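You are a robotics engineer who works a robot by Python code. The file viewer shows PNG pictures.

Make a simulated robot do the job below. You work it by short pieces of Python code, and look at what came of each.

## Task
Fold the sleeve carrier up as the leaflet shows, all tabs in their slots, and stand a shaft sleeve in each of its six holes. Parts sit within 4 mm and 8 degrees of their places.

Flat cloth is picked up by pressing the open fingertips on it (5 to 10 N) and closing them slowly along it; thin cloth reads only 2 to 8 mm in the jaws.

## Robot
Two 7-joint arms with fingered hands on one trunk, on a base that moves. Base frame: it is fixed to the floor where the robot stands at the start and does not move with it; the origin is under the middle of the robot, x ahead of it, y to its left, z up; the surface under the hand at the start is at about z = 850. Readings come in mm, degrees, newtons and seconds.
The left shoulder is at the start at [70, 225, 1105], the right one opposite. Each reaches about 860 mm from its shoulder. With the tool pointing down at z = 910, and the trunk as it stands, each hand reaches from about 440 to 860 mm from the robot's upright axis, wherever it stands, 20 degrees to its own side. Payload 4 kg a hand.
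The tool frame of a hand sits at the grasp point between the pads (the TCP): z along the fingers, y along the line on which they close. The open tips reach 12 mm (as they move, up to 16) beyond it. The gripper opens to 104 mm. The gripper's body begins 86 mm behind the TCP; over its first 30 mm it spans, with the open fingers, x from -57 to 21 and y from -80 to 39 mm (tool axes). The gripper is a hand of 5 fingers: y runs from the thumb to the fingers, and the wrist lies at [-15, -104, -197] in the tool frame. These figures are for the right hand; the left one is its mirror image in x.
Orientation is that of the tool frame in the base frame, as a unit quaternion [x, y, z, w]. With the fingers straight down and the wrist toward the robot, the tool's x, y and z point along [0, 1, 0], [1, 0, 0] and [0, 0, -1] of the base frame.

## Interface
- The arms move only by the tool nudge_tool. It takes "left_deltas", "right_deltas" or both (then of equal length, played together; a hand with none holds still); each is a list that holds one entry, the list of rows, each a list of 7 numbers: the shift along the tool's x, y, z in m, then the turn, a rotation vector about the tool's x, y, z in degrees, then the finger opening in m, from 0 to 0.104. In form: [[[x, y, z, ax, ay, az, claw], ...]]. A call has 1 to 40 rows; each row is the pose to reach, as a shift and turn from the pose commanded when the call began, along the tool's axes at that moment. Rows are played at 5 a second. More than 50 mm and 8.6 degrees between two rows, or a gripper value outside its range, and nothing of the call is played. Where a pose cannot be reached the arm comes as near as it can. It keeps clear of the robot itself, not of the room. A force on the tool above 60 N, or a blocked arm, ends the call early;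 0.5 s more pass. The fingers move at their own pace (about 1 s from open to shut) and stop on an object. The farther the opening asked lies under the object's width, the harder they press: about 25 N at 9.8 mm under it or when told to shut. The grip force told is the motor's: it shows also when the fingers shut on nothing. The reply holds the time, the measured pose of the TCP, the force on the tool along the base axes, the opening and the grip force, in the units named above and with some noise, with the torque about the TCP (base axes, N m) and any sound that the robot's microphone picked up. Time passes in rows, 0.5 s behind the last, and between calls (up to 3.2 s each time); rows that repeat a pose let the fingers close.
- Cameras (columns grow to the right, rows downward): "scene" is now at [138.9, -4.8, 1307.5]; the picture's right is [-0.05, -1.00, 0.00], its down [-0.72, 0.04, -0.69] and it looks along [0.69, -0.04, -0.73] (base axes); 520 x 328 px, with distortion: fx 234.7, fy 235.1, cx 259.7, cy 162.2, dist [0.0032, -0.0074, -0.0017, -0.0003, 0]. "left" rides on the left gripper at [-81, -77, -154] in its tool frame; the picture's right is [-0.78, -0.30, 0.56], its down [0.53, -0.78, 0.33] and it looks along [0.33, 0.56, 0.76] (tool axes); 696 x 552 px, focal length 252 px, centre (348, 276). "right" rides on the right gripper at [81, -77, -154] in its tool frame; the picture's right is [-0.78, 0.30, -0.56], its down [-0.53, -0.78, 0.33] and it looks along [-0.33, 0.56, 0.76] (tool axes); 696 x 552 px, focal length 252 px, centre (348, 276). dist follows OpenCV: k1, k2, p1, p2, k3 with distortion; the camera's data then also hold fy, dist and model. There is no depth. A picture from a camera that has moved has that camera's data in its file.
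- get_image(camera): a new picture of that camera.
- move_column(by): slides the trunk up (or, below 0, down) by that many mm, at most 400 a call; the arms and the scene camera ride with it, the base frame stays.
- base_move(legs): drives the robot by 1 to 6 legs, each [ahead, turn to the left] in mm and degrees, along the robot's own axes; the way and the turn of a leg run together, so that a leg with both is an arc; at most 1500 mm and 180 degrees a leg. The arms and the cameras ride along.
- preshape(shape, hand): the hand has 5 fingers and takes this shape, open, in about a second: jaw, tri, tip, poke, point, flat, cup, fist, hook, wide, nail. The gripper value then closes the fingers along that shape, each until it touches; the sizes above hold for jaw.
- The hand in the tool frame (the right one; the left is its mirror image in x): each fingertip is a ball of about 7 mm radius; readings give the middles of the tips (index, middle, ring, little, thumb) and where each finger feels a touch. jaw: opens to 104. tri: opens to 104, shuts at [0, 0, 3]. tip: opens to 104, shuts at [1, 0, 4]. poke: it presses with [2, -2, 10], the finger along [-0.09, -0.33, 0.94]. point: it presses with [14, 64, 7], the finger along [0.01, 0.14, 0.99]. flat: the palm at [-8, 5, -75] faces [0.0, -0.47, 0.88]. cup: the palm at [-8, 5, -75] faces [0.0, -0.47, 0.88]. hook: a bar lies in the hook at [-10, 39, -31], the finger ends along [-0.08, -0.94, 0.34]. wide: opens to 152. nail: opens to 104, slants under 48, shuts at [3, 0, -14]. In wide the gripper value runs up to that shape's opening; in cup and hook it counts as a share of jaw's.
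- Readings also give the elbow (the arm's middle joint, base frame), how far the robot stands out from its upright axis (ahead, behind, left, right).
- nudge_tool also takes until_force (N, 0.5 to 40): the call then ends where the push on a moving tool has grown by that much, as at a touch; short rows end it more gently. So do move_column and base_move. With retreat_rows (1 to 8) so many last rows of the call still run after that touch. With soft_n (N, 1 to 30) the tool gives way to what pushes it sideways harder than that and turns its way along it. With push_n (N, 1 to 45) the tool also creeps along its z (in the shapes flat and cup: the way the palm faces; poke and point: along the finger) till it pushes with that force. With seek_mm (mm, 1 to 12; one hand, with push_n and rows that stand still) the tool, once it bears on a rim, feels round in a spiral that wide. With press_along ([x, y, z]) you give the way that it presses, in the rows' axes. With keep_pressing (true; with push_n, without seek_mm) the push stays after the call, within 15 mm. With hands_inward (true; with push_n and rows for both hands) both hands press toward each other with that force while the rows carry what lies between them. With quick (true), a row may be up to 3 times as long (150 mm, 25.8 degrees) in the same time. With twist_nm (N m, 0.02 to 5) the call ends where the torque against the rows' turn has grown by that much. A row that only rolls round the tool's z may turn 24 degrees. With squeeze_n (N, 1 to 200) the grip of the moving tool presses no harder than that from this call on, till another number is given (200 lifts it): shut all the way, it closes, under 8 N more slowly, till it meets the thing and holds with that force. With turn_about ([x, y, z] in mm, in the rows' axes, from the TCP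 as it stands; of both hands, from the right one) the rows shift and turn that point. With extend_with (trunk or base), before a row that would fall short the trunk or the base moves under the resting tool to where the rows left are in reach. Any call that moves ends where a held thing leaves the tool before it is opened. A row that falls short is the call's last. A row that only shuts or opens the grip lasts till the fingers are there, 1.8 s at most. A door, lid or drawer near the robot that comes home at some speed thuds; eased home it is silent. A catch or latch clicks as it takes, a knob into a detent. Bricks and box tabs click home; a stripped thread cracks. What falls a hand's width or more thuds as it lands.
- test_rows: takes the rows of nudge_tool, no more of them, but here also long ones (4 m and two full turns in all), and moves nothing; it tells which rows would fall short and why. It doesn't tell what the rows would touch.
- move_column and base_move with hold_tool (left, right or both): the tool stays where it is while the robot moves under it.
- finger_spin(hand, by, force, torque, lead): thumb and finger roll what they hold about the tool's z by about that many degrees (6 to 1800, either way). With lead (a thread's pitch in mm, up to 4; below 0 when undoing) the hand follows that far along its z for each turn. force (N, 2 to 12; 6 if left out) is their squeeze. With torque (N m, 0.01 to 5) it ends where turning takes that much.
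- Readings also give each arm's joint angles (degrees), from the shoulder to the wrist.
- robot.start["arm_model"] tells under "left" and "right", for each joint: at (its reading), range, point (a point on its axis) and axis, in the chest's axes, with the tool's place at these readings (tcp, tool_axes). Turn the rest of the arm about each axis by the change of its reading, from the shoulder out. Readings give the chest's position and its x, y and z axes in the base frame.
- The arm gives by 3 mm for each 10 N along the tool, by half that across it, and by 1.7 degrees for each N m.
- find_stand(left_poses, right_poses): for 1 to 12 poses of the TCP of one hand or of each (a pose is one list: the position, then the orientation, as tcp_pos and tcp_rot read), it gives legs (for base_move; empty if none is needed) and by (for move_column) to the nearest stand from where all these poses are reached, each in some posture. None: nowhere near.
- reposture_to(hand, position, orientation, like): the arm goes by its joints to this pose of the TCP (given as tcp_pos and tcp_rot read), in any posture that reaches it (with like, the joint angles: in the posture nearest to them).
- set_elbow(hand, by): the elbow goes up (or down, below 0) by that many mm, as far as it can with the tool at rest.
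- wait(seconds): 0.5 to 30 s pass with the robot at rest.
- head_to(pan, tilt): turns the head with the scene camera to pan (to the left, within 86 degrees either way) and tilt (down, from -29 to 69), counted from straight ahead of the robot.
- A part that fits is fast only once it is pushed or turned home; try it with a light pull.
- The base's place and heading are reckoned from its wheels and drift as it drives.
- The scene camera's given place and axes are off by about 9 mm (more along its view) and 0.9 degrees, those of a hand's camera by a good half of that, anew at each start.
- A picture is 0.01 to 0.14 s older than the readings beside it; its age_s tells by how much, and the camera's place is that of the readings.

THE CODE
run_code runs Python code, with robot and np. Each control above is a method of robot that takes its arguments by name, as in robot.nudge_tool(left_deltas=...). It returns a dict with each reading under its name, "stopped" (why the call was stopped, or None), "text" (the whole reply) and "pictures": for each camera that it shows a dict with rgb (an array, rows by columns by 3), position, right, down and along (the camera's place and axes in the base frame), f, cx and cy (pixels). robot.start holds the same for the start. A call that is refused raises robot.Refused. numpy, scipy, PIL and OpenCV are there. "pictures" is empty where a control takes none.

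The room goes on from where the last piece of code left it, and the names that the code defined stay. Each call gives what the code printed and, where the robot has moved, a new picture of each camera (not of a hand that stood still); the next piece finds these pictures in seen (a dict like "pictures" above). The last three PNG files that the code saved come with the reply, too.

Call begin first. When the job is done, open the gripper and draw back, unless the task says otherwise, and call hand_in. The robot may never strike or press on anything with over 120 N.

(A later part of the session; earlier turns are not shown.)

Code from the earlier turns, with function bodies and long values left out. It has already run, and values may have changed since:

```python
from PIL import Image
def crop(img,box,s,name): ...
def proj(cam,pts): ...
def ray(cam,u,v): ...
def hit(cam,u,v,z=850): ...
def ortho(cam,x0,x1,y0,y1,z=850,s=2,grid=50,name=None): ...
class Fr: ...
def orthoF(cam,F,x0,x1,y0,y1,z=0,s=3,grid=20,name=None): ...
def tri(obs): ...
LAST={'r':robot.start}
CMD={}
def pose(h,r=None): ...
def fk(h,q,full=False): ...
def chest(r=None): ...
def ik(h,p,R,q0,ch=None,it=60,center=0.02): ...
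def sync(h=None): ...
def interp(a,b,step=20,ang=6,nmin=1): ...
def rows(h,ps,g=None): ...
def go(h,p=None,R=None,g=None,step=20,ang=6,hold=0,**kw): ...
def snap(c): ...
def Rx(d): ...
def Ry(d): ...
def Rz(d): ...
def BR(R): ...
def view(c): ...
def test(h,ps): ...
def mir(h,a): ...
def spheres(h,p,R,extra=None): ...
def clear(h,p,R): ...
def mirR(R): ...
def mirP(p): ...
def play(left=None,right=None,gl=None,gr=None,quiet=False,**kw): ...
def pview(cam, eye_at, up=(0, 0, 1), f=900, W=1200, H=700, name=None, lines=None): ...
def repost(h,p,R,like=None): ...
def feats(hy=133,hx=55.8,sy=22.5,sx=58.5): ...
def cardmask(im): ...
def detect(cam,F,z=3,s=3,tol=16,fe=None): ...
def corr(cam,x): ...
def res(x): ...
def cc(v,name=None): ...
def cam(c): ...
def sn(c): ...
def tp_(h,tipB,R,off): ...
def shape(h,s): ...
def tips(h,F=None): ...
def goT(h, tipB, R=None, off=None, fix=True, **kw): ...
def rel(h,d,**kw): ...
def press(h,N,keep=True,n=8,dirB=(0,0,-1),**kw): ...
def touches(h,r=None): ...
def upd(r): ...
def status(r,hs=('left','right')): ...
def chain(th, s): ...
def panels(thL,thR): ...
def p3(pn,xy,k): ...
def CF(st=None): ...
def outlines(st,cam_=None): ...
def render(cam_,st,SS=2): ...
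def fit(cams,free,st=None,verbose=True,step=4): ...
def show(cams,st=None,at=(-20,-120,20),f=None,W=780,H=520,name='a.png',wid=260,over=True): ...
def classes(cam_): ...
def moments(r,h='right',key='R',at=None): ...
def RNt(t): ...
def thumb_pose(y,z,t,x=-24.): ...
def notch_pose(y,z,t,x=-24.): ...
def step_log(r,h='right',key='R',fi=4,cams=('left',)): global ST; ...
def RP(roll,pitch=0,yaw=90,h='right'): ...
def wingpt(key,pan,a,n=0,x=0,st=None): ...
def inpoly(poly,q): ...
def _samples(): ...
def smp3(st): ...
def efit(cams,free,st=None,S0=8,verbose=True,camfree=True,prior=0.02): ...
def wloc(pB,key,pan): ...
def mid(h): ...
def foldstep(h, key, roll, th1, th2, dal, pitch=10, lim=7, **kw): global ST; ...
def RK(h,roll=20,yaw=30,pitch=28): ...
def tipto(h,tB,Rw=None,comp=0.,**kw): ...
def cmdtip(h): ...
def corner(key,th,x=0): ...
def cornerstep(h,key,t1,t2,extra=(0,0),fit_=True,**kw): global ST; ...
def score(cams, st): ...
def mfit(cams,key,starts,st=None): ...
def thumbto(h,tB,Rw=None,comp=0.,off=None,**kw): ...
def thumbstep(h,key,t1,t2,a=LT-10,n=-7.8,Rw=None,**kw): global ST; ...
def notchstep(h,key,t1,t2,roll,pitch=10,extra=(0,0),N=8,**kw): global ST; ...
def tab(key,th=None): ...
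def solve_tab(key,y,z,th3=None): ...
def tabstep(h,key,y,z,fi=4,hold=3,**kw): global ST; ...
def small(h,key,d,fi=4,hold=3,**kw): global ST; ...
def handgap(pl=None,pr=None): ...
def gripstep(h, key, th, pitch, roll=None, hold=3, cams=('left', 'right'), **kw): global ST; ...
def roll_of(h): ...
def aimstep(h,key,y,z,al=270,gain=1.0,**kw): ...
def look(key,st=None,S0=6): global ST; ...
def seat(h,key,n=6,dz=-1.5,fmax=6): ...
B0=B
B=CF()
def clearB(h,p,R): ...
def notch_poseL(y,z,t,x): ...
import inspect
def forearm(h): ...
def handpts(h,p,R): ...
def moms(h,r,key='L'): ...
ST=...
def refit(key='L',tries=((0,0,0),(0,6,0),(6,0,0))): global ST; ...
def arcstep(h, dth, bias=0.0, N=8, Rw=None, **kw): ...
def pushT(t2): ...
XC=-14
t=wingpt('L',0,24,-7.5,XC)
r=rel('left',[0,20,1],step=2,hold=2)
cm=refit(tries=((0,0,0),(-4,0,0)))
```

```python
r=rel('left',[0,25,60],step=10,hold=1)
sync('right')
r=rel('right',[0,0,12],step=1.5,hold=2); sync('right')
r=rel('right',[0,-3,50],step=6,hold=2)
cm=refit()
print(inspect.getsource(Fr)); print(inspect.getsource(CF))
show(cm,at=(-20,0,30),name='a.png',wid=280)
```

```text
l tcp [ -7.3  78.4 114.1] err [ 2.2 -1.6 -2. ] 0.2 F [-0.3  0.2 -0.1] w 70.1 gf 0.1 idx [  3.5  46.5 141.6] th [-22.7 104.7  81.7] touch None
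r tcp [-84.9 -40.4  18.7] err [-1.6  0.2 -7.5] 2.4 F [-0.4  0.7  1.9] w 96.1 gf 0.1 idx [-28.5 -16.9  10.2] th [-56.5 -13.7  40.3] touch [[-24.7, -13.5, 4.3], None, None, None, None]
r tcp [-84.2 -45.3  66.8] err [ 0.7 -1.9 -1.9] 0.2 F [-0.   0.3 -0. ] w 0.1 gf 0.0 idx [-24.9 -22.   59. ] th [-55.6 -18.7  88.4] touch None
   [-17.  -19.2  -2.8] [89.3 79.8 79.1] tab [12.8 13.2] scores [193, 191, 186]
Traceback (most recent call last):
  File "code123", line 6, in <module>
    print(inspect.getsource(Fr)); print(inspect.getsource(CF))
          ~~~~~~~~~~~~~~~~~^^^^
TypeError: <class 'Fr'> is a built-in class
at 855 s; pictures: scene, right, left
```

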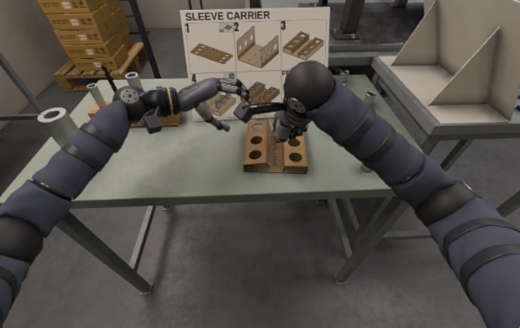

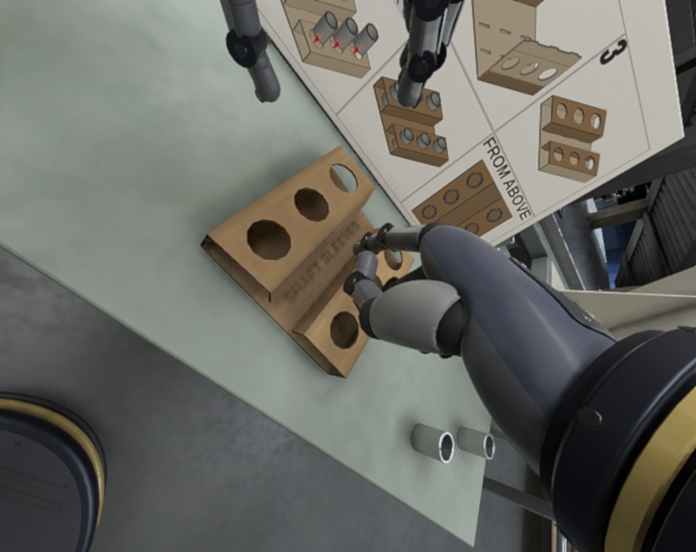

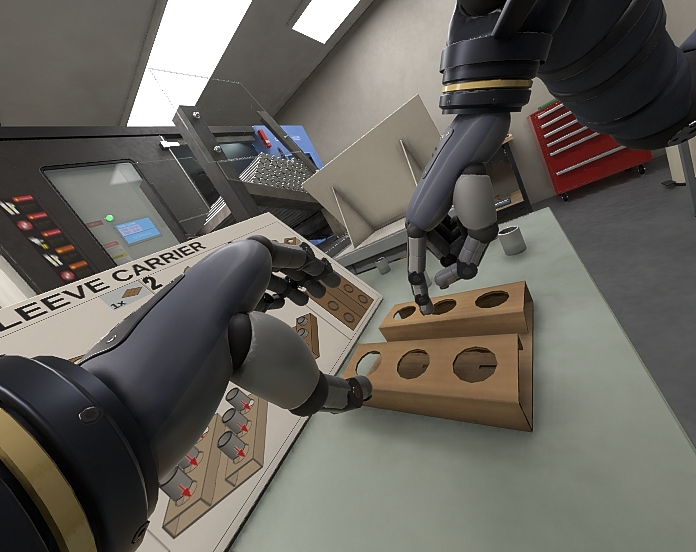

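```python
print(vars(B))
Bold=B; B=CF(); ST['c']=np.zeros(3); print(vars(B), B0.l(B.w([0,0,0])))
RwL=RP(14,62,h='left')
tL=wingpt('L',2,12.5,0,-75); print(tL)
pL=B.w(tL)-RwL@np.array([0,0,3.5])
print(clearB('left',pL,RwL)); print(B.l(spheres('left',pL,RwL)[:,:3]).round())
offP=np.array([2,-2,3.])
for x in (-27,27):
  for rr in [(0,40,27),(0,58,27),(0,70,27),(0,58,35)]:
    RwR=RK('right',*rr); pR=B.w([x,-34,35])-RwR@offP
    print(x,rr,handgap((pL,RwL),(pR,RwR)),handgap((pL+B.R@[-45,0,40],RwL),(pR,RwR)),clearB('right',pR,RwR),B0.l(spheres('right',pR,RwR)[[8,10],:3]).round().tolist())
```

```text
{'o': array([525.4,  89.2, 850. ]), 'deg': np.float64(10.124951343255837), 'R': array([[ 1. , -0.2,  0. ],
       [ 0.2,  1. ,  0. ],
       [ 0. ,  0. ,  1. ]])}
{'o': array([512. ,  67.3, 850. ]), 'deg': np.float64(7.369034698754893), 'R': array([[ 1. , -0.1,  0. ],
       [ 0.1,  1. ,  0. ],
       [ 0. ,  0. ,  1. ]])} [-14.3 -71.8   0. ]
[-75.   18.2  26.6]
{'table': np.float64(34.0), 'post': np.float64(335.0), 'leaflet': np.float64(256.0)}
[[-151.   -9.   66.]
 [-144.   -5.   82.]
 [-137.    1.   98.]
 [-133.    9.  113.]
 [-160.   34.   90.]
 [-149.   39.  109.]
 [-170.   29.   70.]
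 [-177.   70.   91.]
 [-153.   72.   56.]
 [-202.  103.   93.]
 [-245.  145.  106.]
 [-264.   99.   11.]
 [-258.  112.   51.]]
-27 (0, 40, 27) 54.0 20.0 {'table': np.float64(72.0), 'post': np.float64(503.0), 'leaflet': np.float64(185.0)} [[-108.0, -148.0, 94.0], [-185.0, -219.0, 167.0]]
-27 (0, 58, 27) 80.0 68.0 {'table': np.float64(72.0), 'post': np.float64(505.0), 'leaflet': np.float64(173.0)} [[-91.0, -166.0, 94.0], [-143.0, -257.0, 167.0]]
-27 (0, 70, 27) 81.0 100.0 {'table': np.float64(72.0), 'post': np.float64(506.0), 'leaflet': np.float64(167.0)} [[-77.0, -174.0, 94.0], [-109.0, -274.0, 167.0]]
-27 (0, 58, 35) 79.0 75.0 {'table': np.float64(60.0), 'post': np.float64(515.0), 'leaflet': np.float64(179.0)} [[-96.0, -172.0, 82.0], [-153.0, -270.0, 140.0]]
27 (0, 40, 27) 36.0 34.0 {'table': np.float64(72.0), 'post': np.float64(507.0), 'leaflet': np.float64(138.0)} [[-55.0, -154.0, 94.0], [-132.0, -224.0, 167.0]]
27 (0, 58, 27) 82.0 85.0 {'table': np.float64(72.0), 'post': np.float64(509.0), 'leaflet': np.float64(127.0)} [[-37.0, -171.0, 94.0], [-89.0, -262.0, 167.0]]
27 (0, 70, 27) 112.0 121.0 {'table': np.float64(72.0), 'post': np.float64(511.0), 'leaflet': np.float64(120.0)} [[-23.0, -180.0, 94.0], [-55.0, -279.0, 167.0]]
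27 (0, 58, 35) 85.0 90.0 {'table': np.float64(60.0), 'post': np.float64(519.0), 'leaflet': np.float64(132.0)} [[-42.0, -177.0, 82.0], [-99.0, -275.0, 140.0]]
at 855 s; pictures: none, as the robot has not moved
```

```python
r=rel('right',[0,-25,25],step=10,hold=1)
r=shape('right','poke')
RwR=RK('right',0,60,31)
offP=np.array(LAST['r']['right_fingertips'][0]); print(offP)
pR=B.w([-27,-35,80])-RwR@offP
print(test('right',interp(CMD['right'],(pR,RwR),20,6)))
r=go('right',pR,RwR,step=12,hold=2)
pre=pL+B.R@[-45,25,75]
ps=interp(CMD['left'],(pre,RwL),20,6)
print(test('left',ps)); print(min(handgap(pl=q) for q in ps), min(clearB('left',*q)['table'] for q in ps), min(clearB('left',*q)['post'] for q in ps))
```

```text
r tcp [-67.6 -53.5  91.8] err [-1.  -1.  -1.9] 0.2 F [-0.4  0.3 -0.9] w 0.1 gf 0.0 idx [ -9.6 -27.3  83.9] th [-40.4 -25.5 113.4] touch None
poke 0.1 [[1.7, 5.7, 4.7], [-8.8, -4.1, -41.1], [-24.9, -6.9, -49.6], [-37.8, -8.2, -56.4], [10.9, 2.0, -39.1]]
[1.7 5.7 4.7]
every row is in reach
right fingertips at the last pose, as now bent (base frame): [[489.0, 29.0, 927.0], [487.0, -5.0, 961.0], [500.0, -17.0, 967.0], [509.0, -27.0, 972.0], [471.0, 9.0, 963.0]]
r tcp [-29.2 -42.2  77. ] err [ 0.  -0.  -4.1] 0.2 F [ 0.   0.1 -0.1] w 0.1 gf 0.1 idx [-29.4 -39.3  74.1] th [-46.  -59.1 109.9] touch None
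every row is in reach
left fingertips at the last pose, as now bent (base frame): [[392.0, 51.0, 956.0], [400.0, 55.0, 971.0], [404.0, 59.0, 987.0], [399.0, 62.0, 1005.0], [383.0, 136.0, 941.0]]
105.0 116.0 151.0
at 861 s; pictures: scene, right
```

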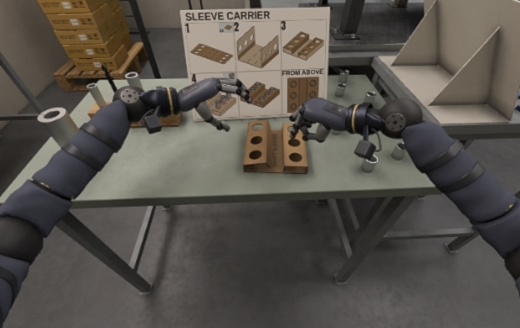

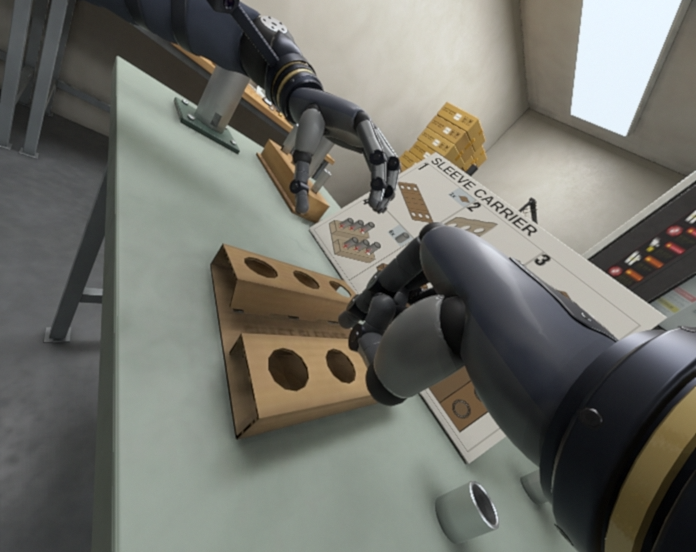

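```python
print(np.array(r['right_fingertips']))
r=tipto('right',[-27,-34,41],step=8,hold=3,comp=0.5)
r=press('right',12,n=10)
r=go('left',pre,RwL,step=15,hold=1)
r=shape('left','tip')
r=go('left',g=0.012,hold=6)
print(np.array(r['left_fingertips']),forearm('left'),r['left_joint angles'])
cm=refit()
show(cm,at=(-50,0,20),name='a.png',wid=260)
```

```text
[[  1.7   0.6   3.7]
 [ -8.9  -4.1 -46.9]
 [-25.4  -7.  -54.8]
 [-36.6  -8.6 -60.8]
 [  6.2  -2.7 -40. ]]
r tcp [-26.9 -36.7  41.9] err [-0.2  0.3 -4. ] 0.2 F [-0.2  0.3  0.1] w 0.1 gf 0.1 idx [-27.2 -33.7  39. ] th [-43.8 -53.5  74.8] touch None
r tcp [-27.  -35.8  35. ] err [0. 0. 0.] 0.0 F [-0.1 -1.1  9.1] w 0.1 gf 0.1 idx [-29.6 -33.4  32.1] th [-44.2 -53.   67.5] touch [[-28.2, -32.3, 28.1], None, None, None, None]
  tips [-29.6 -33.4  32.1]
l tcp [-122.    41.8  102.9] err [ 1.1 -1.8 -0.3] 0.4 F [ 0.1 -0.  -0.8] w 70.2 gf 0.0 idx [-120.9   -1.6  105.7] th [-119.9   84.8   91.9] touch None
tip 97.6 [[-0.9, 57.6, 1.9], [9.4, -2.7, -46.3], [24.6, -7.7, -51.1], [36.0, -10.0, -55.2], [-0.3, -59.5, 0.8]]
l tcp [-121.8   41.5  102.8] err [ 1.3 -2.1 -0.4] 0.3 F [-0.   0.  -0.2] w 12.0 gf 0.1 idx [-119.    27.6  103.9] th [-119.6   55.1   98.4] touch None
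[[ -0.7  13.7   3.5]
 [  9.1  -4.4 -46.8]
 [ 24.6  -6.7 -56.4]
 [ 37.5  -8.2 -61.1]
 [  0.2 -14.3   2.4]] (array([-288.,  168.,  181.]), array([-384.,  446.,   73.]), np.float64(262.0)) [47.9, 36.1, -59.7, 130.4, 21.0, -46.4, -20.1]
   [-1.  -0.2  0.1] [89.3 80.6 76.9] tab [12.  12.6] scores [189, 189, 189]
at 873 s; pictures: scene, right, left, a.png
```

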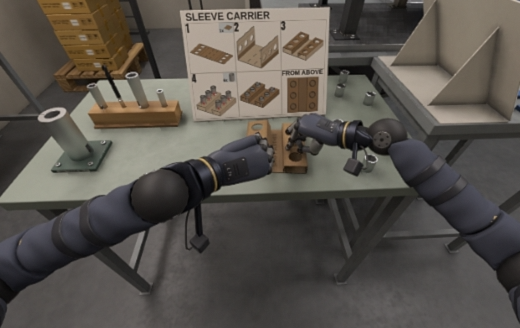

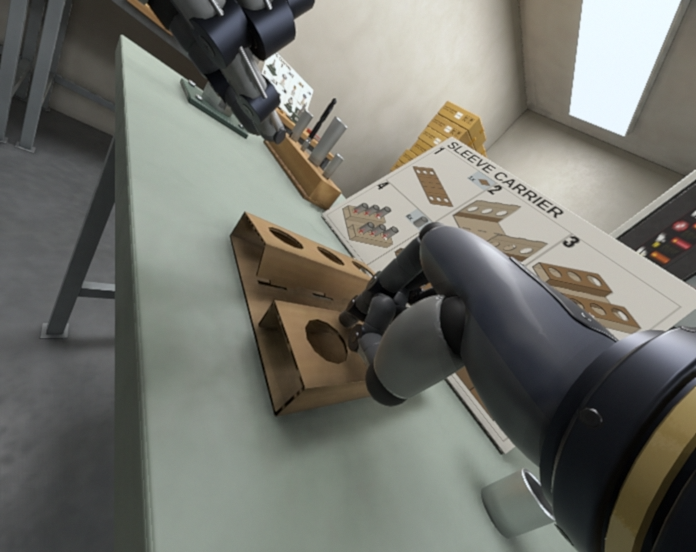

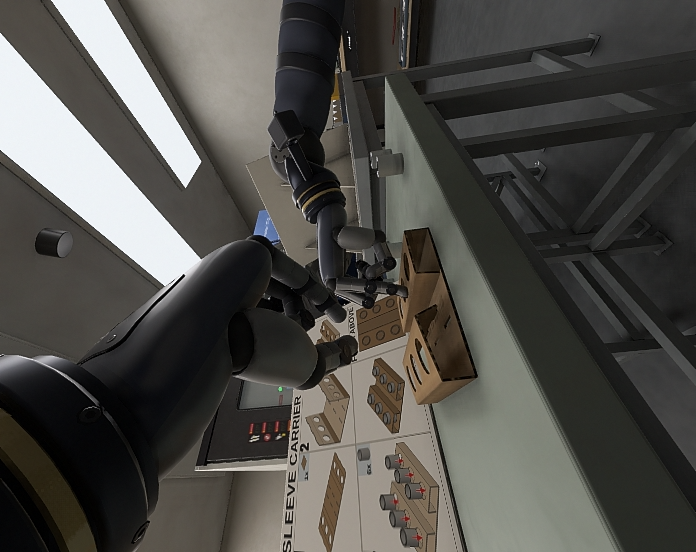

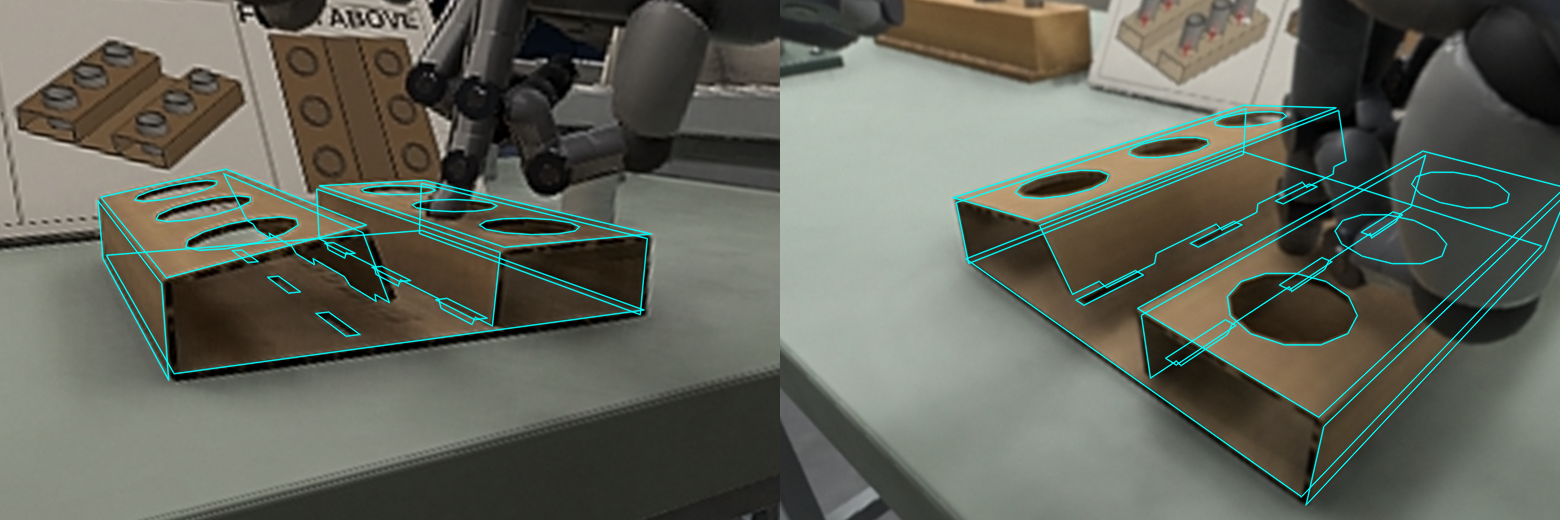

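```python
ft=np.array(LAST['r']['left_fingertips']); pc=(ft[0]+ft[4])/2
def pinchto(tB,comp=0.,**kw):
    err=pose('left')[0]-CMD['left'][0]
    return go('left',B.w(tB)-CMD['left'][1]@pc-comp*err,**kw)
tL=wingpt('L',2,14,0,-75); print(tL)
r=pinchto(tL+[-40,0,30],step=10,hold=1)
r=pinchto(tL+[-28,0,1],step=6,hold=3,comp=0.7)
cm=refit(); print(forearm('left'),handgap())
tL=wingpt('L',2,14,0,-75)
r=pinchto(tL+[-20,0,0],step=3,hold=3,comp=0.8)
cm=refit(); print('mid on I',wloc(mid('left'),'L',2))
show(cm,at=(-80,15,20),name='a.png',wid=160)
```

```text
[-76.   16.9  24.6]
l tcp [-115.7   14.8   55.7] err [ 2.8 -2.2 -0.5] 0.4 F [-0.2 -0.9  0.1] w 12.0 gf 0.0 idx [-112.8    1.    56.7] th [-113.5   28.5   51.4] touch None
l tcp [-107.1   18.3   26.2] err [ 1.4 -0.3 -1.4] 0.3 F [-0.2  0.1 -0.1] w 12.0 gf 0.1 idx [-104.3    4.4   27.3] th [-104.9   31.9   21.8] touch None
   [-0.5  0.1  0. ] [90.  79.3 75.7] tab [11.1 13.6] scores [179, 178, 171]
(array([-274.,  144.,  105.]), array([-401.,  416.,   31.]), np.float64(283.0)) 88.0
l tcp [-96.   16.1  28.1] err [ 3.1 -0.9  0. ] 0.3 F [ 0.4  0.1 -0.1] w 12.0 gf 0.1 idx [-93.2   2.3  29.2] th [-93.9  29.8  23.7] touch None
   [-0.4  0.1 -0. ] [90.2 78.9 76.7] tab [11.4 13.6] scores [174, 174, 174]
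mid on I [-93.2  13.4  -1.1]
at 878 s; pictures: scene, left, a.png
```

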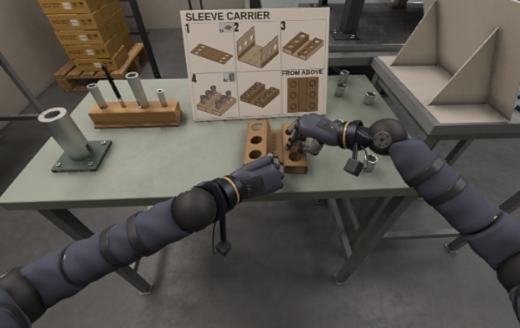

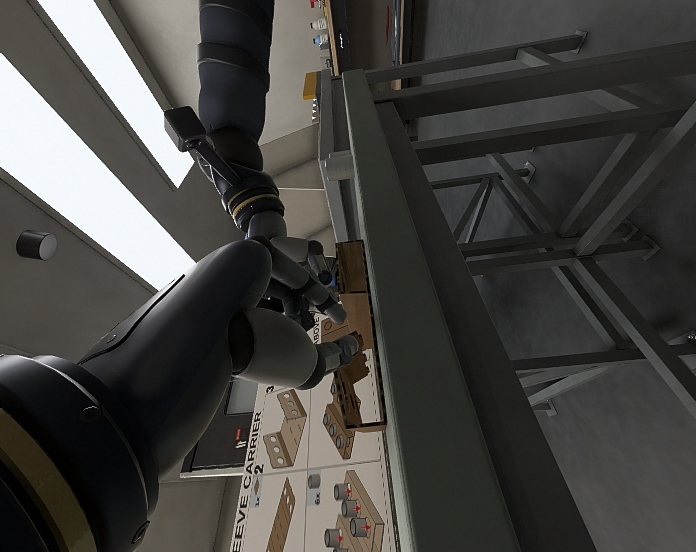

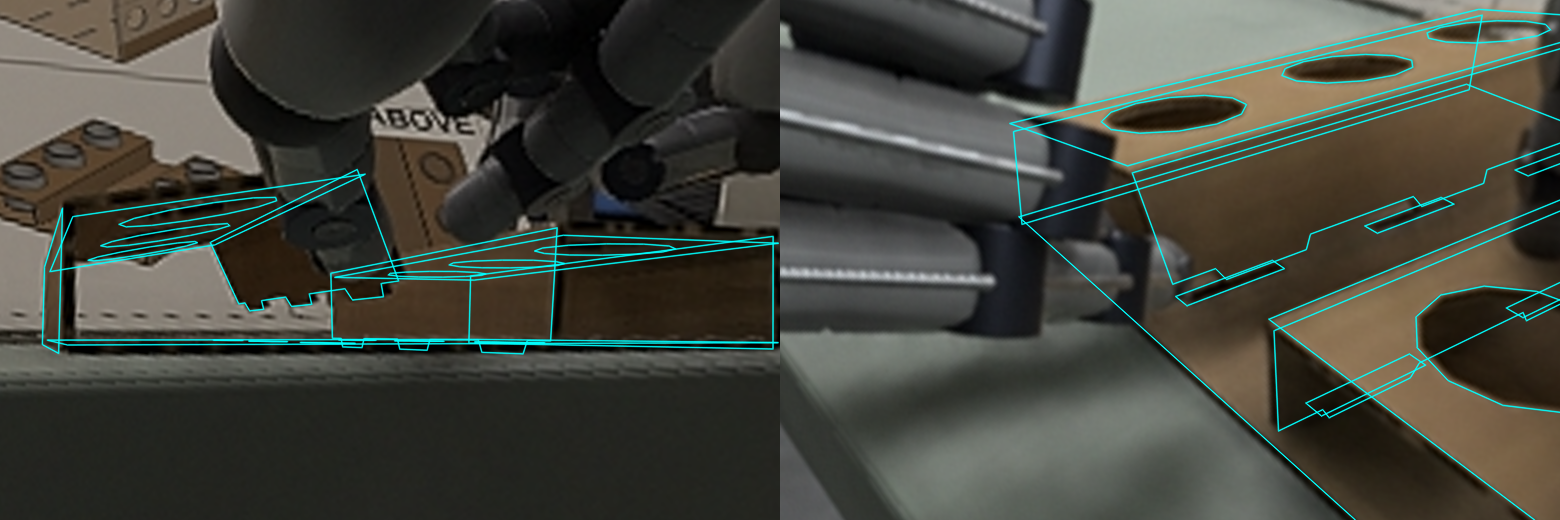

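```python
r=rel('left',[0,0.7,-1.8],step=1,hold=2)
r=rel('left',[18,0,0],step=2,hold=3,until_force=3)
cm=refit(); print('mid on I',wloc(mid('left'),'L',2))
if not r['stopped']:
    r=go('left',g=0.0,hold=6,squeeze_n=22)
    cm=refit(tries=((0,0,0),(0,0,8))); print('mid on I',wloc(mid('left'),'L',2),'idx',wloc(tips('left')[0],'L',2),'th',wloc(tips('left')[4],'L',2))
show(cm,at=(-80,15,20),name='a.png',wid=160)
```

```text
l tcp [-97.5  17.5  26.6] err [ 1.6 -0.2  0.3] 0.3 F [-0.2  0.4 -0. ] w 12.0 gf 0.0 idx [-94.7   3.7  27.6] th [-95.3  31.2  22.3] touch None
l tcp [-80.2  16.7  25.1] err [ 0.9 -1.  -1.2] 0.4 F [ 0.3 -0.1  0. ] w 12.0 gf 0.0 idx [-77.5   2.9  26.1] th [-78.1  30.4  20.8] touch None
   [-0.5  0.3 -0.1] [89.8 79.5 77.1] tab [11.8 13.3] scores [165, 165, 165]
mid on I [-77.3  15.9   0.1]
l tcp [-80.7  18.2  26.2] err [ 0.5  0.4 -0.1] 0.4 F [0.  1.3 0. ] w 0.0 gf 21.9 idx [-77.9  11.6  25.2] th [-77.1  24.   22.9] touch [[-78.7, 15.9, 22.3], None, None, None, [-79.4, 20.2, 24.9]]
   [-0.8 -0.3  0. ] [90.2 78.8 77.3] tab [11.6 13.5] scores [171, 171]
mid on I [-76.7  14.7   1.8] idx [-77.1  16.1  -4.4] th [-76.3  13.3   7.9]
at 884 s; pictures: scene, left, a.png
```

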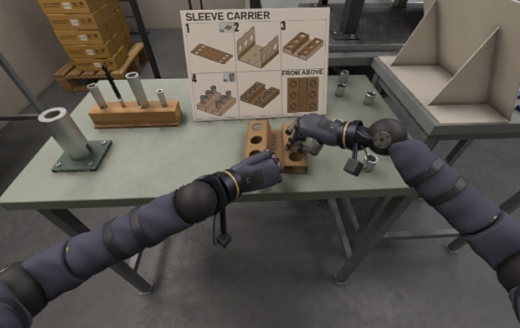

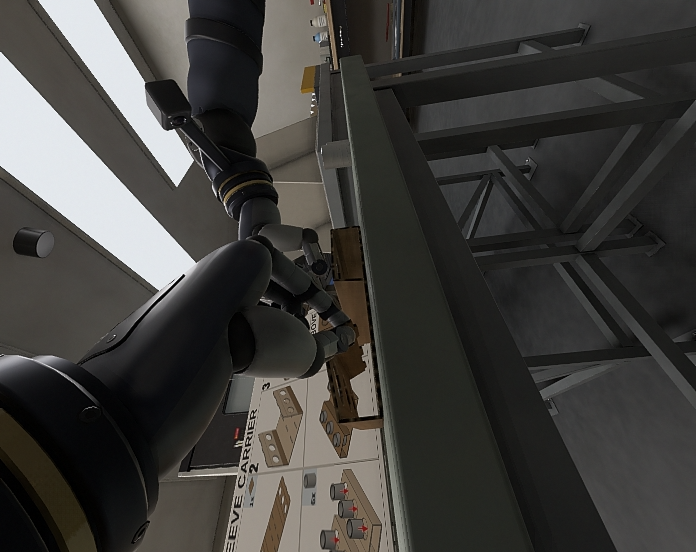

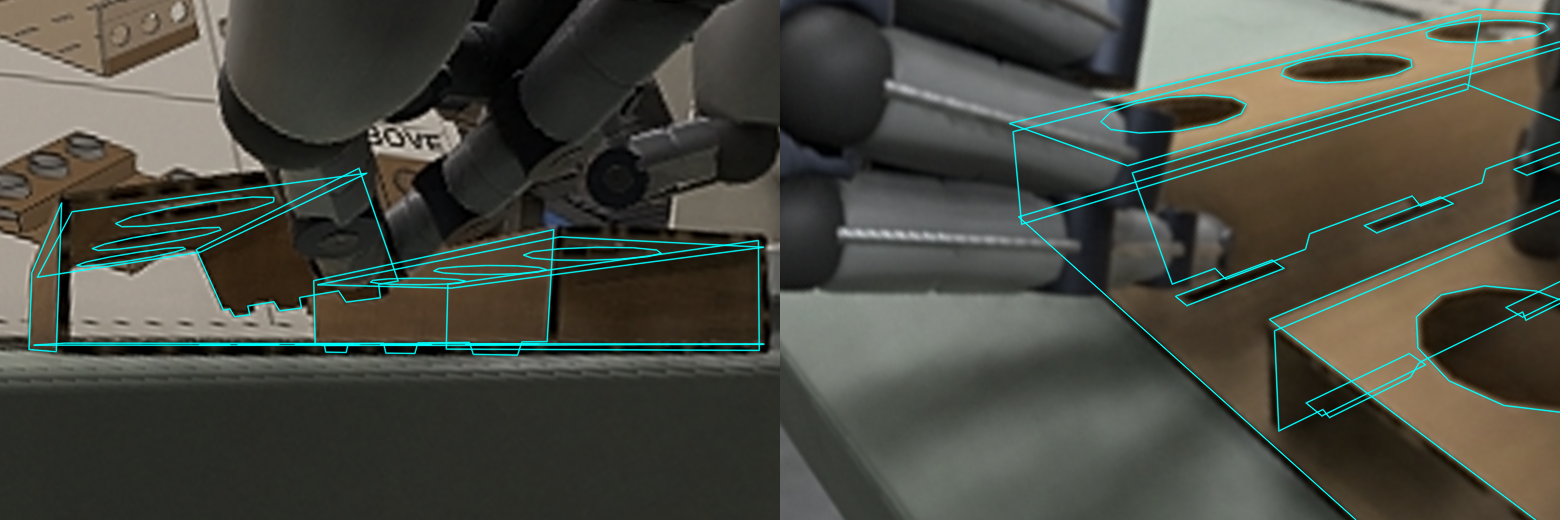

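```python
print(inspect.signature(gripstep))
r=gripstep('left','L',(90,81,88),62,roll=8); print(handgap())
r=gripstep('left','L',(90,83.5,94),62,roll=1); print(handgap())
cm=look('L')
show(cm,at=(-60,15,15),name='a.png',wid=160)
```

```text
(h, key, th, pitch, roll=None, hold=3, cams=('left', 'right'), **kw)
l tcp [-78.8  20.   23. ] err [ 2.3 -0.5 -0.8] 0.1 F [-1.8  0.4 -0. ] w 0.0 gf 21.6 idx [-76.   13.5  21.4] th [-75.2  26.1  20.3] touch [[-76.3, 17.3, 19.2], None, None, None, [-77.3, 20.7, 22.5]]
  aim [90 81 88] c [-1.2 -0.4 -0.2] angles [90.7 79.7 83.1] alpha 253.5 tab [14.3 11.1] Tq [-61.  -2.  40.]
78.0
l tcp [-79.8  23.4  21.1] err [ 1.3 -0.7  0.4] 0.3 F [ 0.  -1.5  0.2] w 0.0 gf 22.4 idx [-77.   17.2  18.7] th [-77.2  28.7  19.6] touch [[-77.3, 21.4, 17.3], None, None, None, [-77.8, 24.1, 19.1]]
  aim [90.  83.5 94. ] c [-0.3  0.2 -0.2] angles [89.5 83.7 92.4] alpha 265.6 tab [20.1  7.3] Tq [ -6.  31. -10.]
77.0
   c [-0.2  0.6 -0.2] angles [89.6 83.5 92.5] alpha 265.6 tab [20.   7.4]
at 888 s; pictures: scene, left, a.png
```

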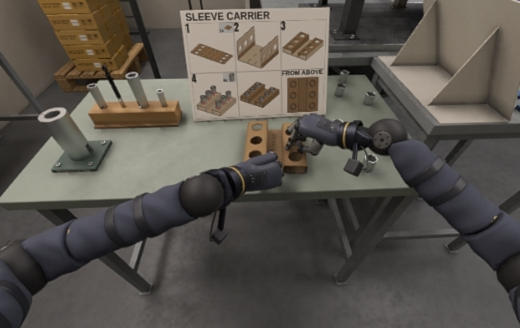

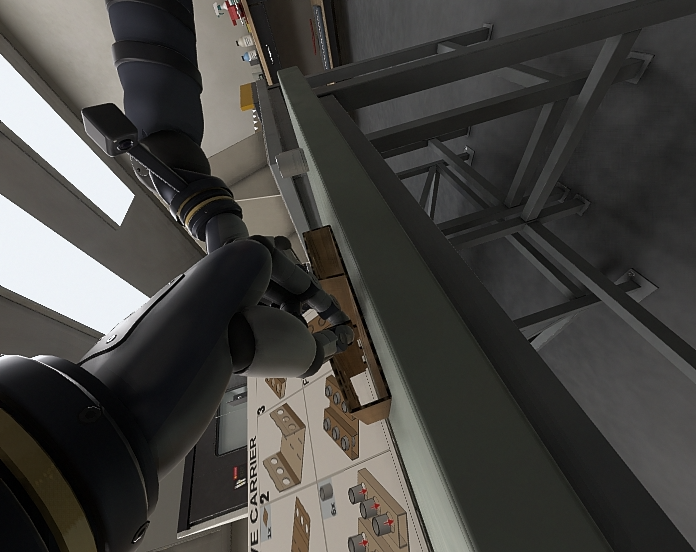

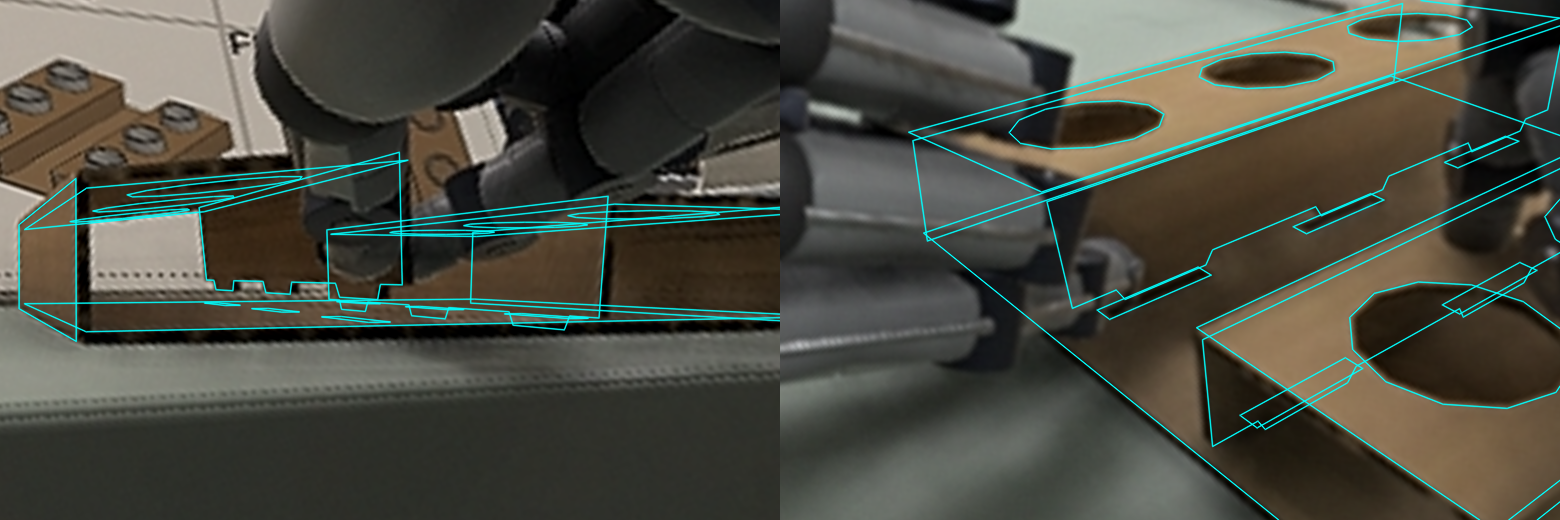

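```python
r=rel('left',[0,1.3,-1.0],step=0.5,hold=3); cm=look('L')
cm,clicked=seat('left','L',n=7)
print(clicked)
show(cm,at=(-60,15,15),name='a.png',wid=160)
```

```text
l tcp [-79.8  23.9  20.8] err [ 1.3 -1.5  1.1] 0.3 F [ 0.4 -1.6  0.1] w 0.0 gf 22.2 idx [-77.1  17.7  18.4] th [-77.2  29.2  19.3] touch [[-76.9, 20.7, 17.4], None, None, None, [-77.8, 25.4, 19.4]]
   c [-0.2  0.7 -0.2] angles [89.8 83.3 93.3] alpha 266.4 tab [20.3  7.2]
l tcp [-79.9  25.   18.1] err [ 1.3 -1.5 -0.1] 0.3 F [ 0.6 -2.1  0.2] w 0.0 gf 22.3 idx [-77.   18.2  15. ] th [-76.2  29.6  17.7] touch [[-77.1, 22.0, 15.1], None, None, None, [-77.3, 25.2, 16.7]]
   c [-0.5  0.5 -0.1] angles [91.  84.1 96.7] alpha 271.8 tab [22.1  5.3]
l tcp [-77.8  25.   15.9] err [ 3.4 -1.8 -0.8] 0.4 F [ 0.5 -1.   0.8] w 0.0 gf 21.7 idx [-74.8  18.1  12.8] th [-74.1  29.5  15.5] touch [[-74.6, 21.4, 13.4], None, None, None, [-74.9, 25.7, 14.6]]
   c [ 0.   0.2 -0.5] angles [88.  89.8 93.5] alpha 271.2 tab [23.   2.7]
l tcp [-77.7  24.6  15.8] err [ 3.4 -1.6  0.6] 0.2 F [0.  1.9 3.5] w 0.0 gf 22.5 idx [-74.4  18.5  13.6] th [-74.   29.1  15.4] touch [[-74.9, 21.4, 13.1], None, None, None, [-75.2, 24.3, 14.4]]
   c [-0.7  0.9  0.1] angles [92.4 83.7 93.1] alpha 269.2 tab [20.2  4.4]
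l tcp [-77.8  25.   15.8] err [ 3.4 -2.4  0.6] 0.3 F [ 1.6 -1.3  3.9] w 0.0 gf 21.8 idx [-75.1  18.1  13.2] th [-75.7  29.8  14. ] touch [[-75.2, 21.1, 12.9], None, None, None, [-75.0, 25.2, 14.4]]
   c [-0.   1.  -0.2] angles [90.3 86.9 93.9] alpha 271.1 tab [21.9  3.3]
l tcp [-77.6  24.9  15.9] err [ 3.6 -2.7  0.7] 0.2 F [-0.1 -1.8  3.3] w 0.0 gf 22.2 idx [-74.9  18.1  13.3] th [-75.4  29.8  14.8] touch [[-74.5, 22.3, 13.4], None, None, None, [-75.5, 24.4, 14.2]]
   c [ 0.   1.  -0.2] angles [90.1 87.  94. ] alpha 271.2 tab [22.1  3.3]
l tcp [-77.6  25.3  16. ] err [ 3.5 -2.6  0.8] 0.3 F [ 2.1 -3.4  2.9] w 0.0 gf 22.2 idx [-75.   18.4  13.4] th [-75.4  30.1  14.9] touch [[-74.5, 22.5, 13.6], None, None, None, [-76.0, 24.6, 15.3]]
   c [-0.2  0.5 -0.5] angles [88.9 88.4 93.6] alpha 270.9 tab [22.5  3.2]
l tcp [-77.6  25.2  16. ] err [ 3.5 -2.5  0.8] 0.2 F [ 1.9 -2.6  2.9] w 0.0 gf 22.5 idx [-75.   18.3  13.4] th [-75.5  30.   14.9] touch [[-74.7, 22.6, 13.7], None, None, None, [-76.7, 25.3, 15.5]]
   c [-0.5  0.6 -0.2] angles [91.1 86.1 94.5] alpha 271.7 tab [21.9  3.2]
False
at 897 s; pictures: scene, left, a.png
```

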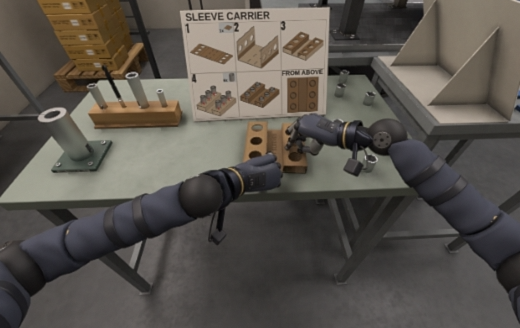

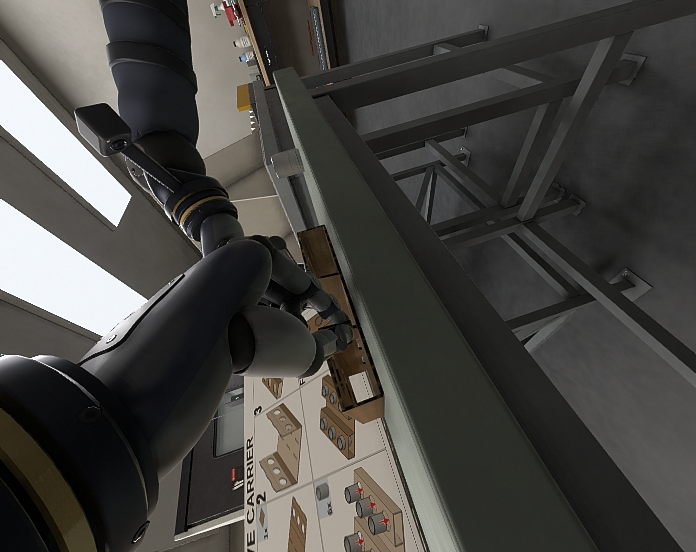

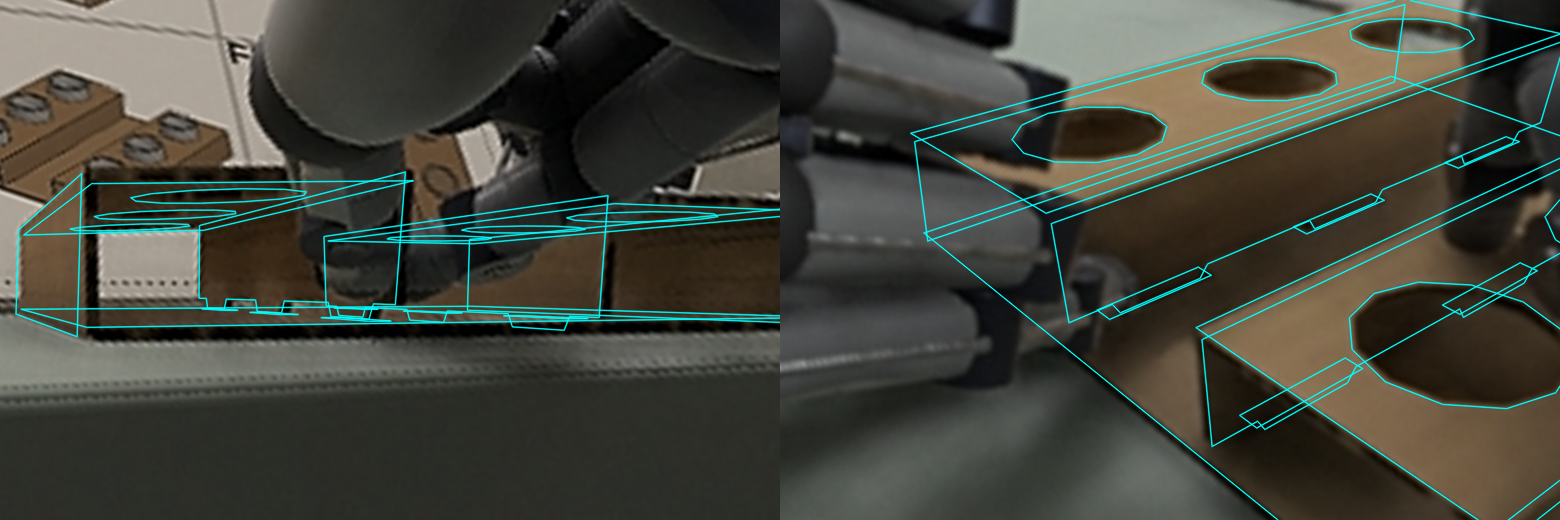

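```python
cs=[cam('left'),cam('right')]
show([cs[1],cs[1]],at=(-20,22,5),name='a.png',wid=130,over=False)
a=pview(cs[1],CF().w([-40,22,5]),f=2600,W=1200,H=600)['rgb'].astype(float)
Image.fromarray(np.clip((a/255)**0.6*300,0,255).astype(np.uint8)).save('a.png')
a=pview(cs[0],CF().w([-20,22,5]),f=4200,W=1200,H=600)['rgb'].astype(float)
Image.fromarray(np.clip((a/255)**0.6*300,0,255).astype(np.uint8)).save('b.png')
```

```text
at 897 s; pictures: a.png, b.png
```

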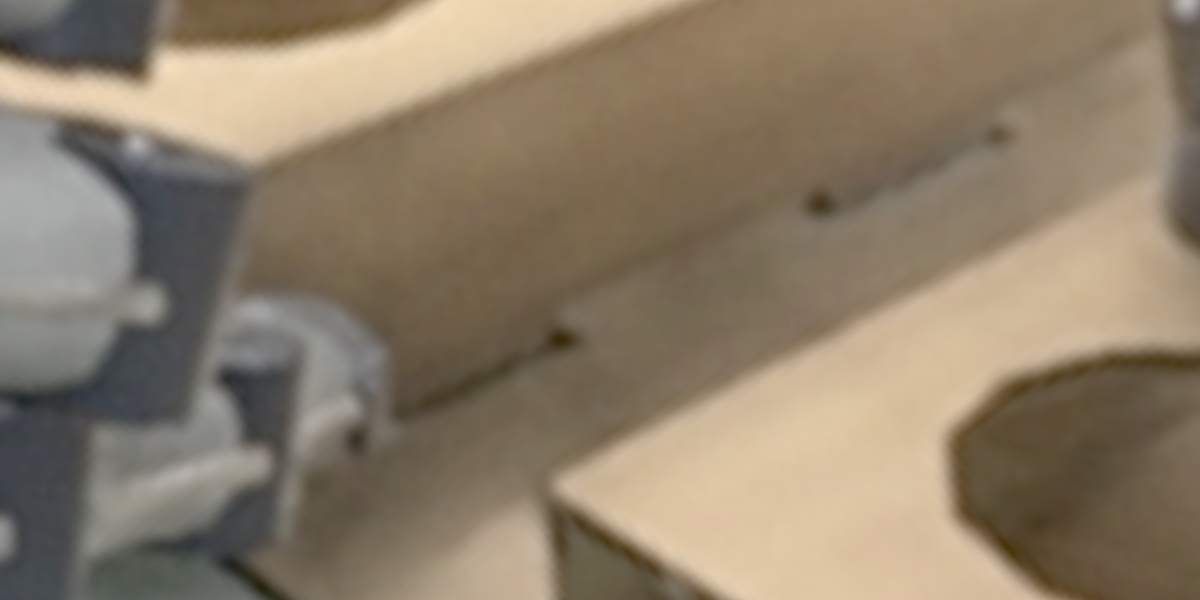

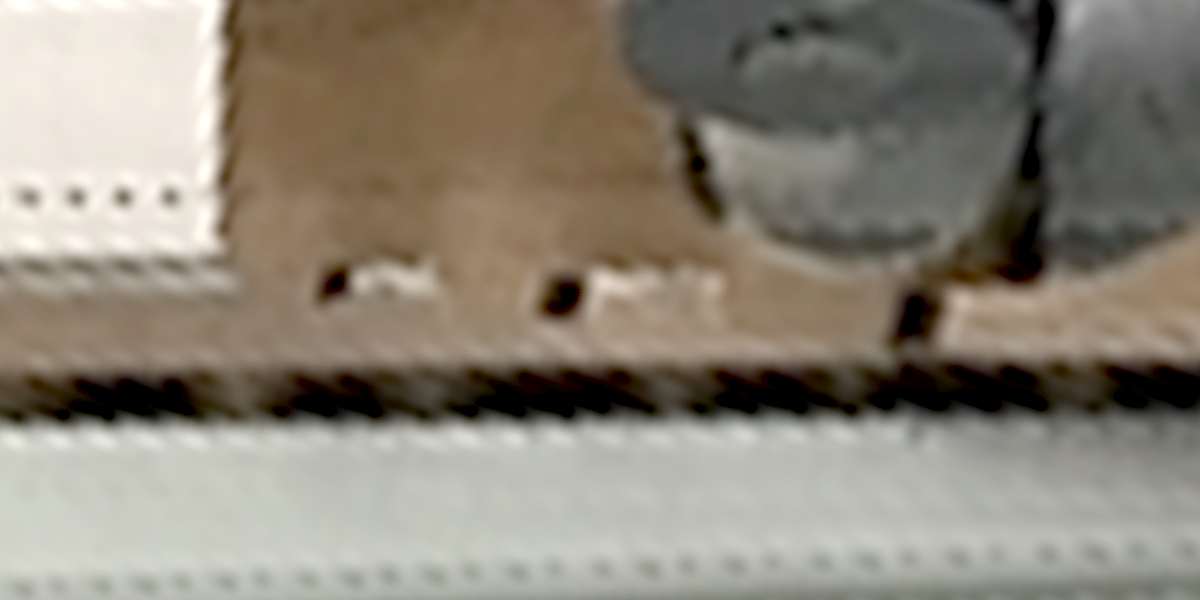

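```python
for d in [(0,-0.8,-0.3),(0,-0.8,-0.3),(0,-0.8,-0.3),(0,-0.8,0)]:
    r=rel('left',d,step=0.4,hold=3); cm=look('L')
    if 'click' in r['text'] or tips('left')[0][2]<11.8: break
cs=[cam('left'),cam('right')]
a=pview(cs[1],CF().w([-40,22,5]),f=2600,W=1200,H=600)['rgb'].astype(float)
Image.fromarray(np.clip((a/255)**0.6*300,0,255).astype(np.uint8)).save('a.png')
```

```text
l tcp [-77.4  24.6  16.1] err [ 3.7 -2.3  1.2] 0.3 F [ 1.7 -1.3  3.5] w 0.2 gf 22.3 idx [-76.   18.3  13.3] th [-75.2  29.5  15. ] touch [[-74.6, 22.2, 14.5], None, None, None, [-74.6, 24.1, 14.8]]
   c [-0.5  1.1  0. ] angles [92.4 83.4 92.8] alpha 268.6 tab [19.9  4.6]
l tcp [-77.4  24.4  16. ] err [ 3.7 -1.7  1.4] 0.3 F [ 0.8 -0.5  5. ] w 0.5 gf 22.1 idx [-76.   18.1  13.2] th [-74.7  30.1  13.9] touch [[-75.3, 21.3, 13.5], None, None, None, [-74.1, 25.2, 14.6]]
   c [-0.6  1.2  0. ] angles [92.6 83.  92.6] alpha 268.2 tab [19.7  4.8]
l tcp [-78.4  24.5  15.4] err [ 2.7 -0.7  1.1] 0.3 F [ 1.3 -0.2  4. ] w 0.5 gf 22.0 idx [-77.   18.2  12.6] th [-75.7  30.2  13.3] touch [[-76.4, 22.7, 13.2], None, None, None, [-75.9, 25.6, 13.5]]
   c [-0.5  1.1  0.1] angles [92.4 83.3 92.8] alpha 268.5 tab [19.9  4.7]
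l tcp [-78.4  24.   15.2] err [ 2.7 -0.4  0.9] 0.4 F [0.4 1.6 5.7] w 0.6 gf 22.0 idx [-77.   17.7  12.4] th [-75.1  30.1  13.5] touch [[-76.8, 22.1, 12.2], None, None, None, [-75.3, 24.6, 14.4]]
   c [-0.1  1.  -0.3] angles [89.  88.4 92.7] alpha 270.0 tab [22.   3.1]
at 903 s; pictures: scene, a.png
```

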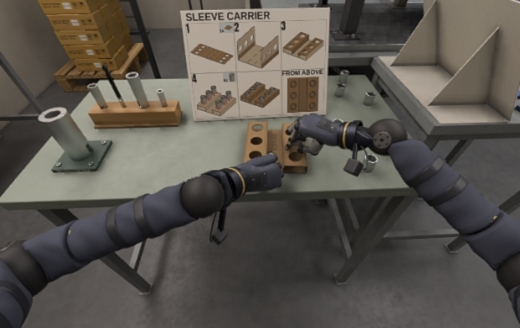

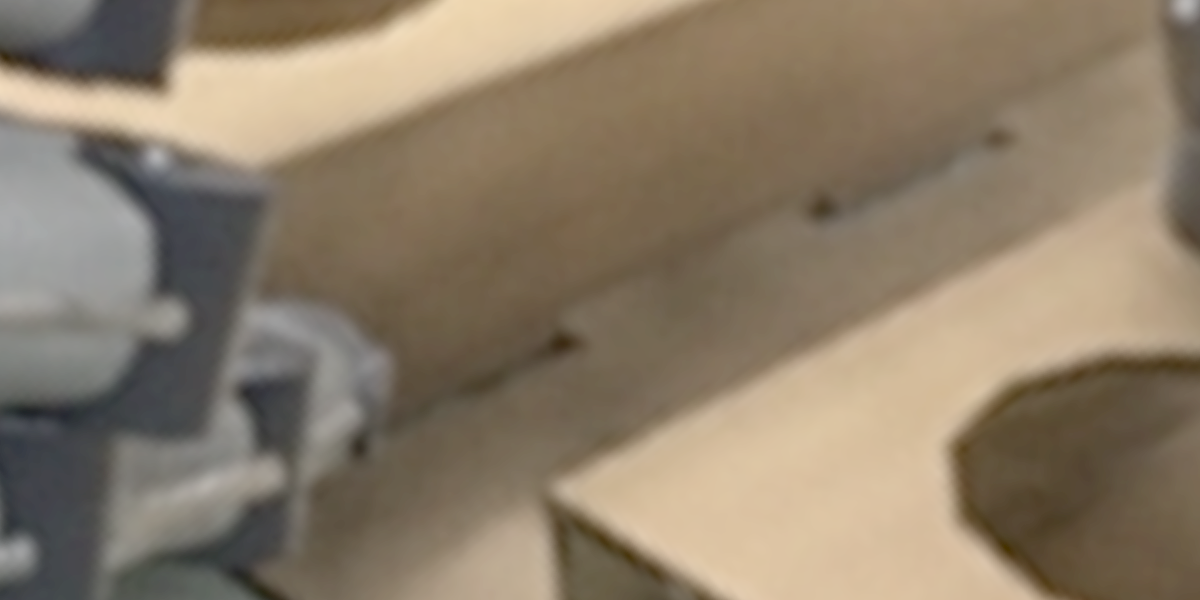

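```python
for d in [(0,-0.4,1.2),(0,-0.7,0),(0,-0.7,0)]:
    r=rel('left',d,step=0.4,hold=3); cm=look('L')
    if 'click' in r['text'] or tips('left')[0][2]<11.5: break
def slotview(name='a.png'):
    c=cam('right'); a=pview(c,CF().w([-40,22,5]),f=2600,W=1200,H=600)['rgb'].astype(float)
    Image.fromarray(np.clip((a/255)**0.6*300,0,255).astype(np.uint8)).save(name)
slotview()
```

```text
l tcp [-78.4  24.1  15.8] err [2.7 0.1 0.3] 0.4 F [0.7 0.4 2.7] w 0.0 gf 22.2 idx [-77.   17.8  13. ] th [-75.5  30.5  14. ] touch [[-76.6, 21.9, 12.1], None, None, None, [-76.7, 25.0, 13.6]]
   c [-0.4  0.9  0.1] angles [91.4 84.6 92.1] alpha 268.1 tab [20.1  4.5]
l tcp [-79.4  24.2  16.6] err [1.7 0.8 1.1] 0.3 F [2.3 1.1 3.5] w 0.0 gf 21.9 idx [-78.   17.8  13.8] th [-76.6  30.5  14.8] touch [[-77.1, 21.7, 13.4], None, None, None, [-76.5, 25.3, 14.8]]
   c [-0.6  1.1  0.1] angles [92.  83.7 92.2] alpha 267.9 tab [19.8  4.7]
l tcp [-78.4  23.7  16.5] err [2.7 1.1 1. ] 0.4 F [1.8 2.  1.4] w 0.0 gf 21.8 idx [-76.3  18.2  14. ] th [-75.6  30.1  14.7] touch [[-76.4, 21.2, 13.7], None, None, None, [-75.1, 25.0, 14.8]]
TEXT: ['heard: click, click, click']
   c [-0.   0.7 -0.2] angles [89.8 88.7 92.7] alpha 271.2 tab [22.2  1.9]
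at 906 s; pictures: scene, a.png
```

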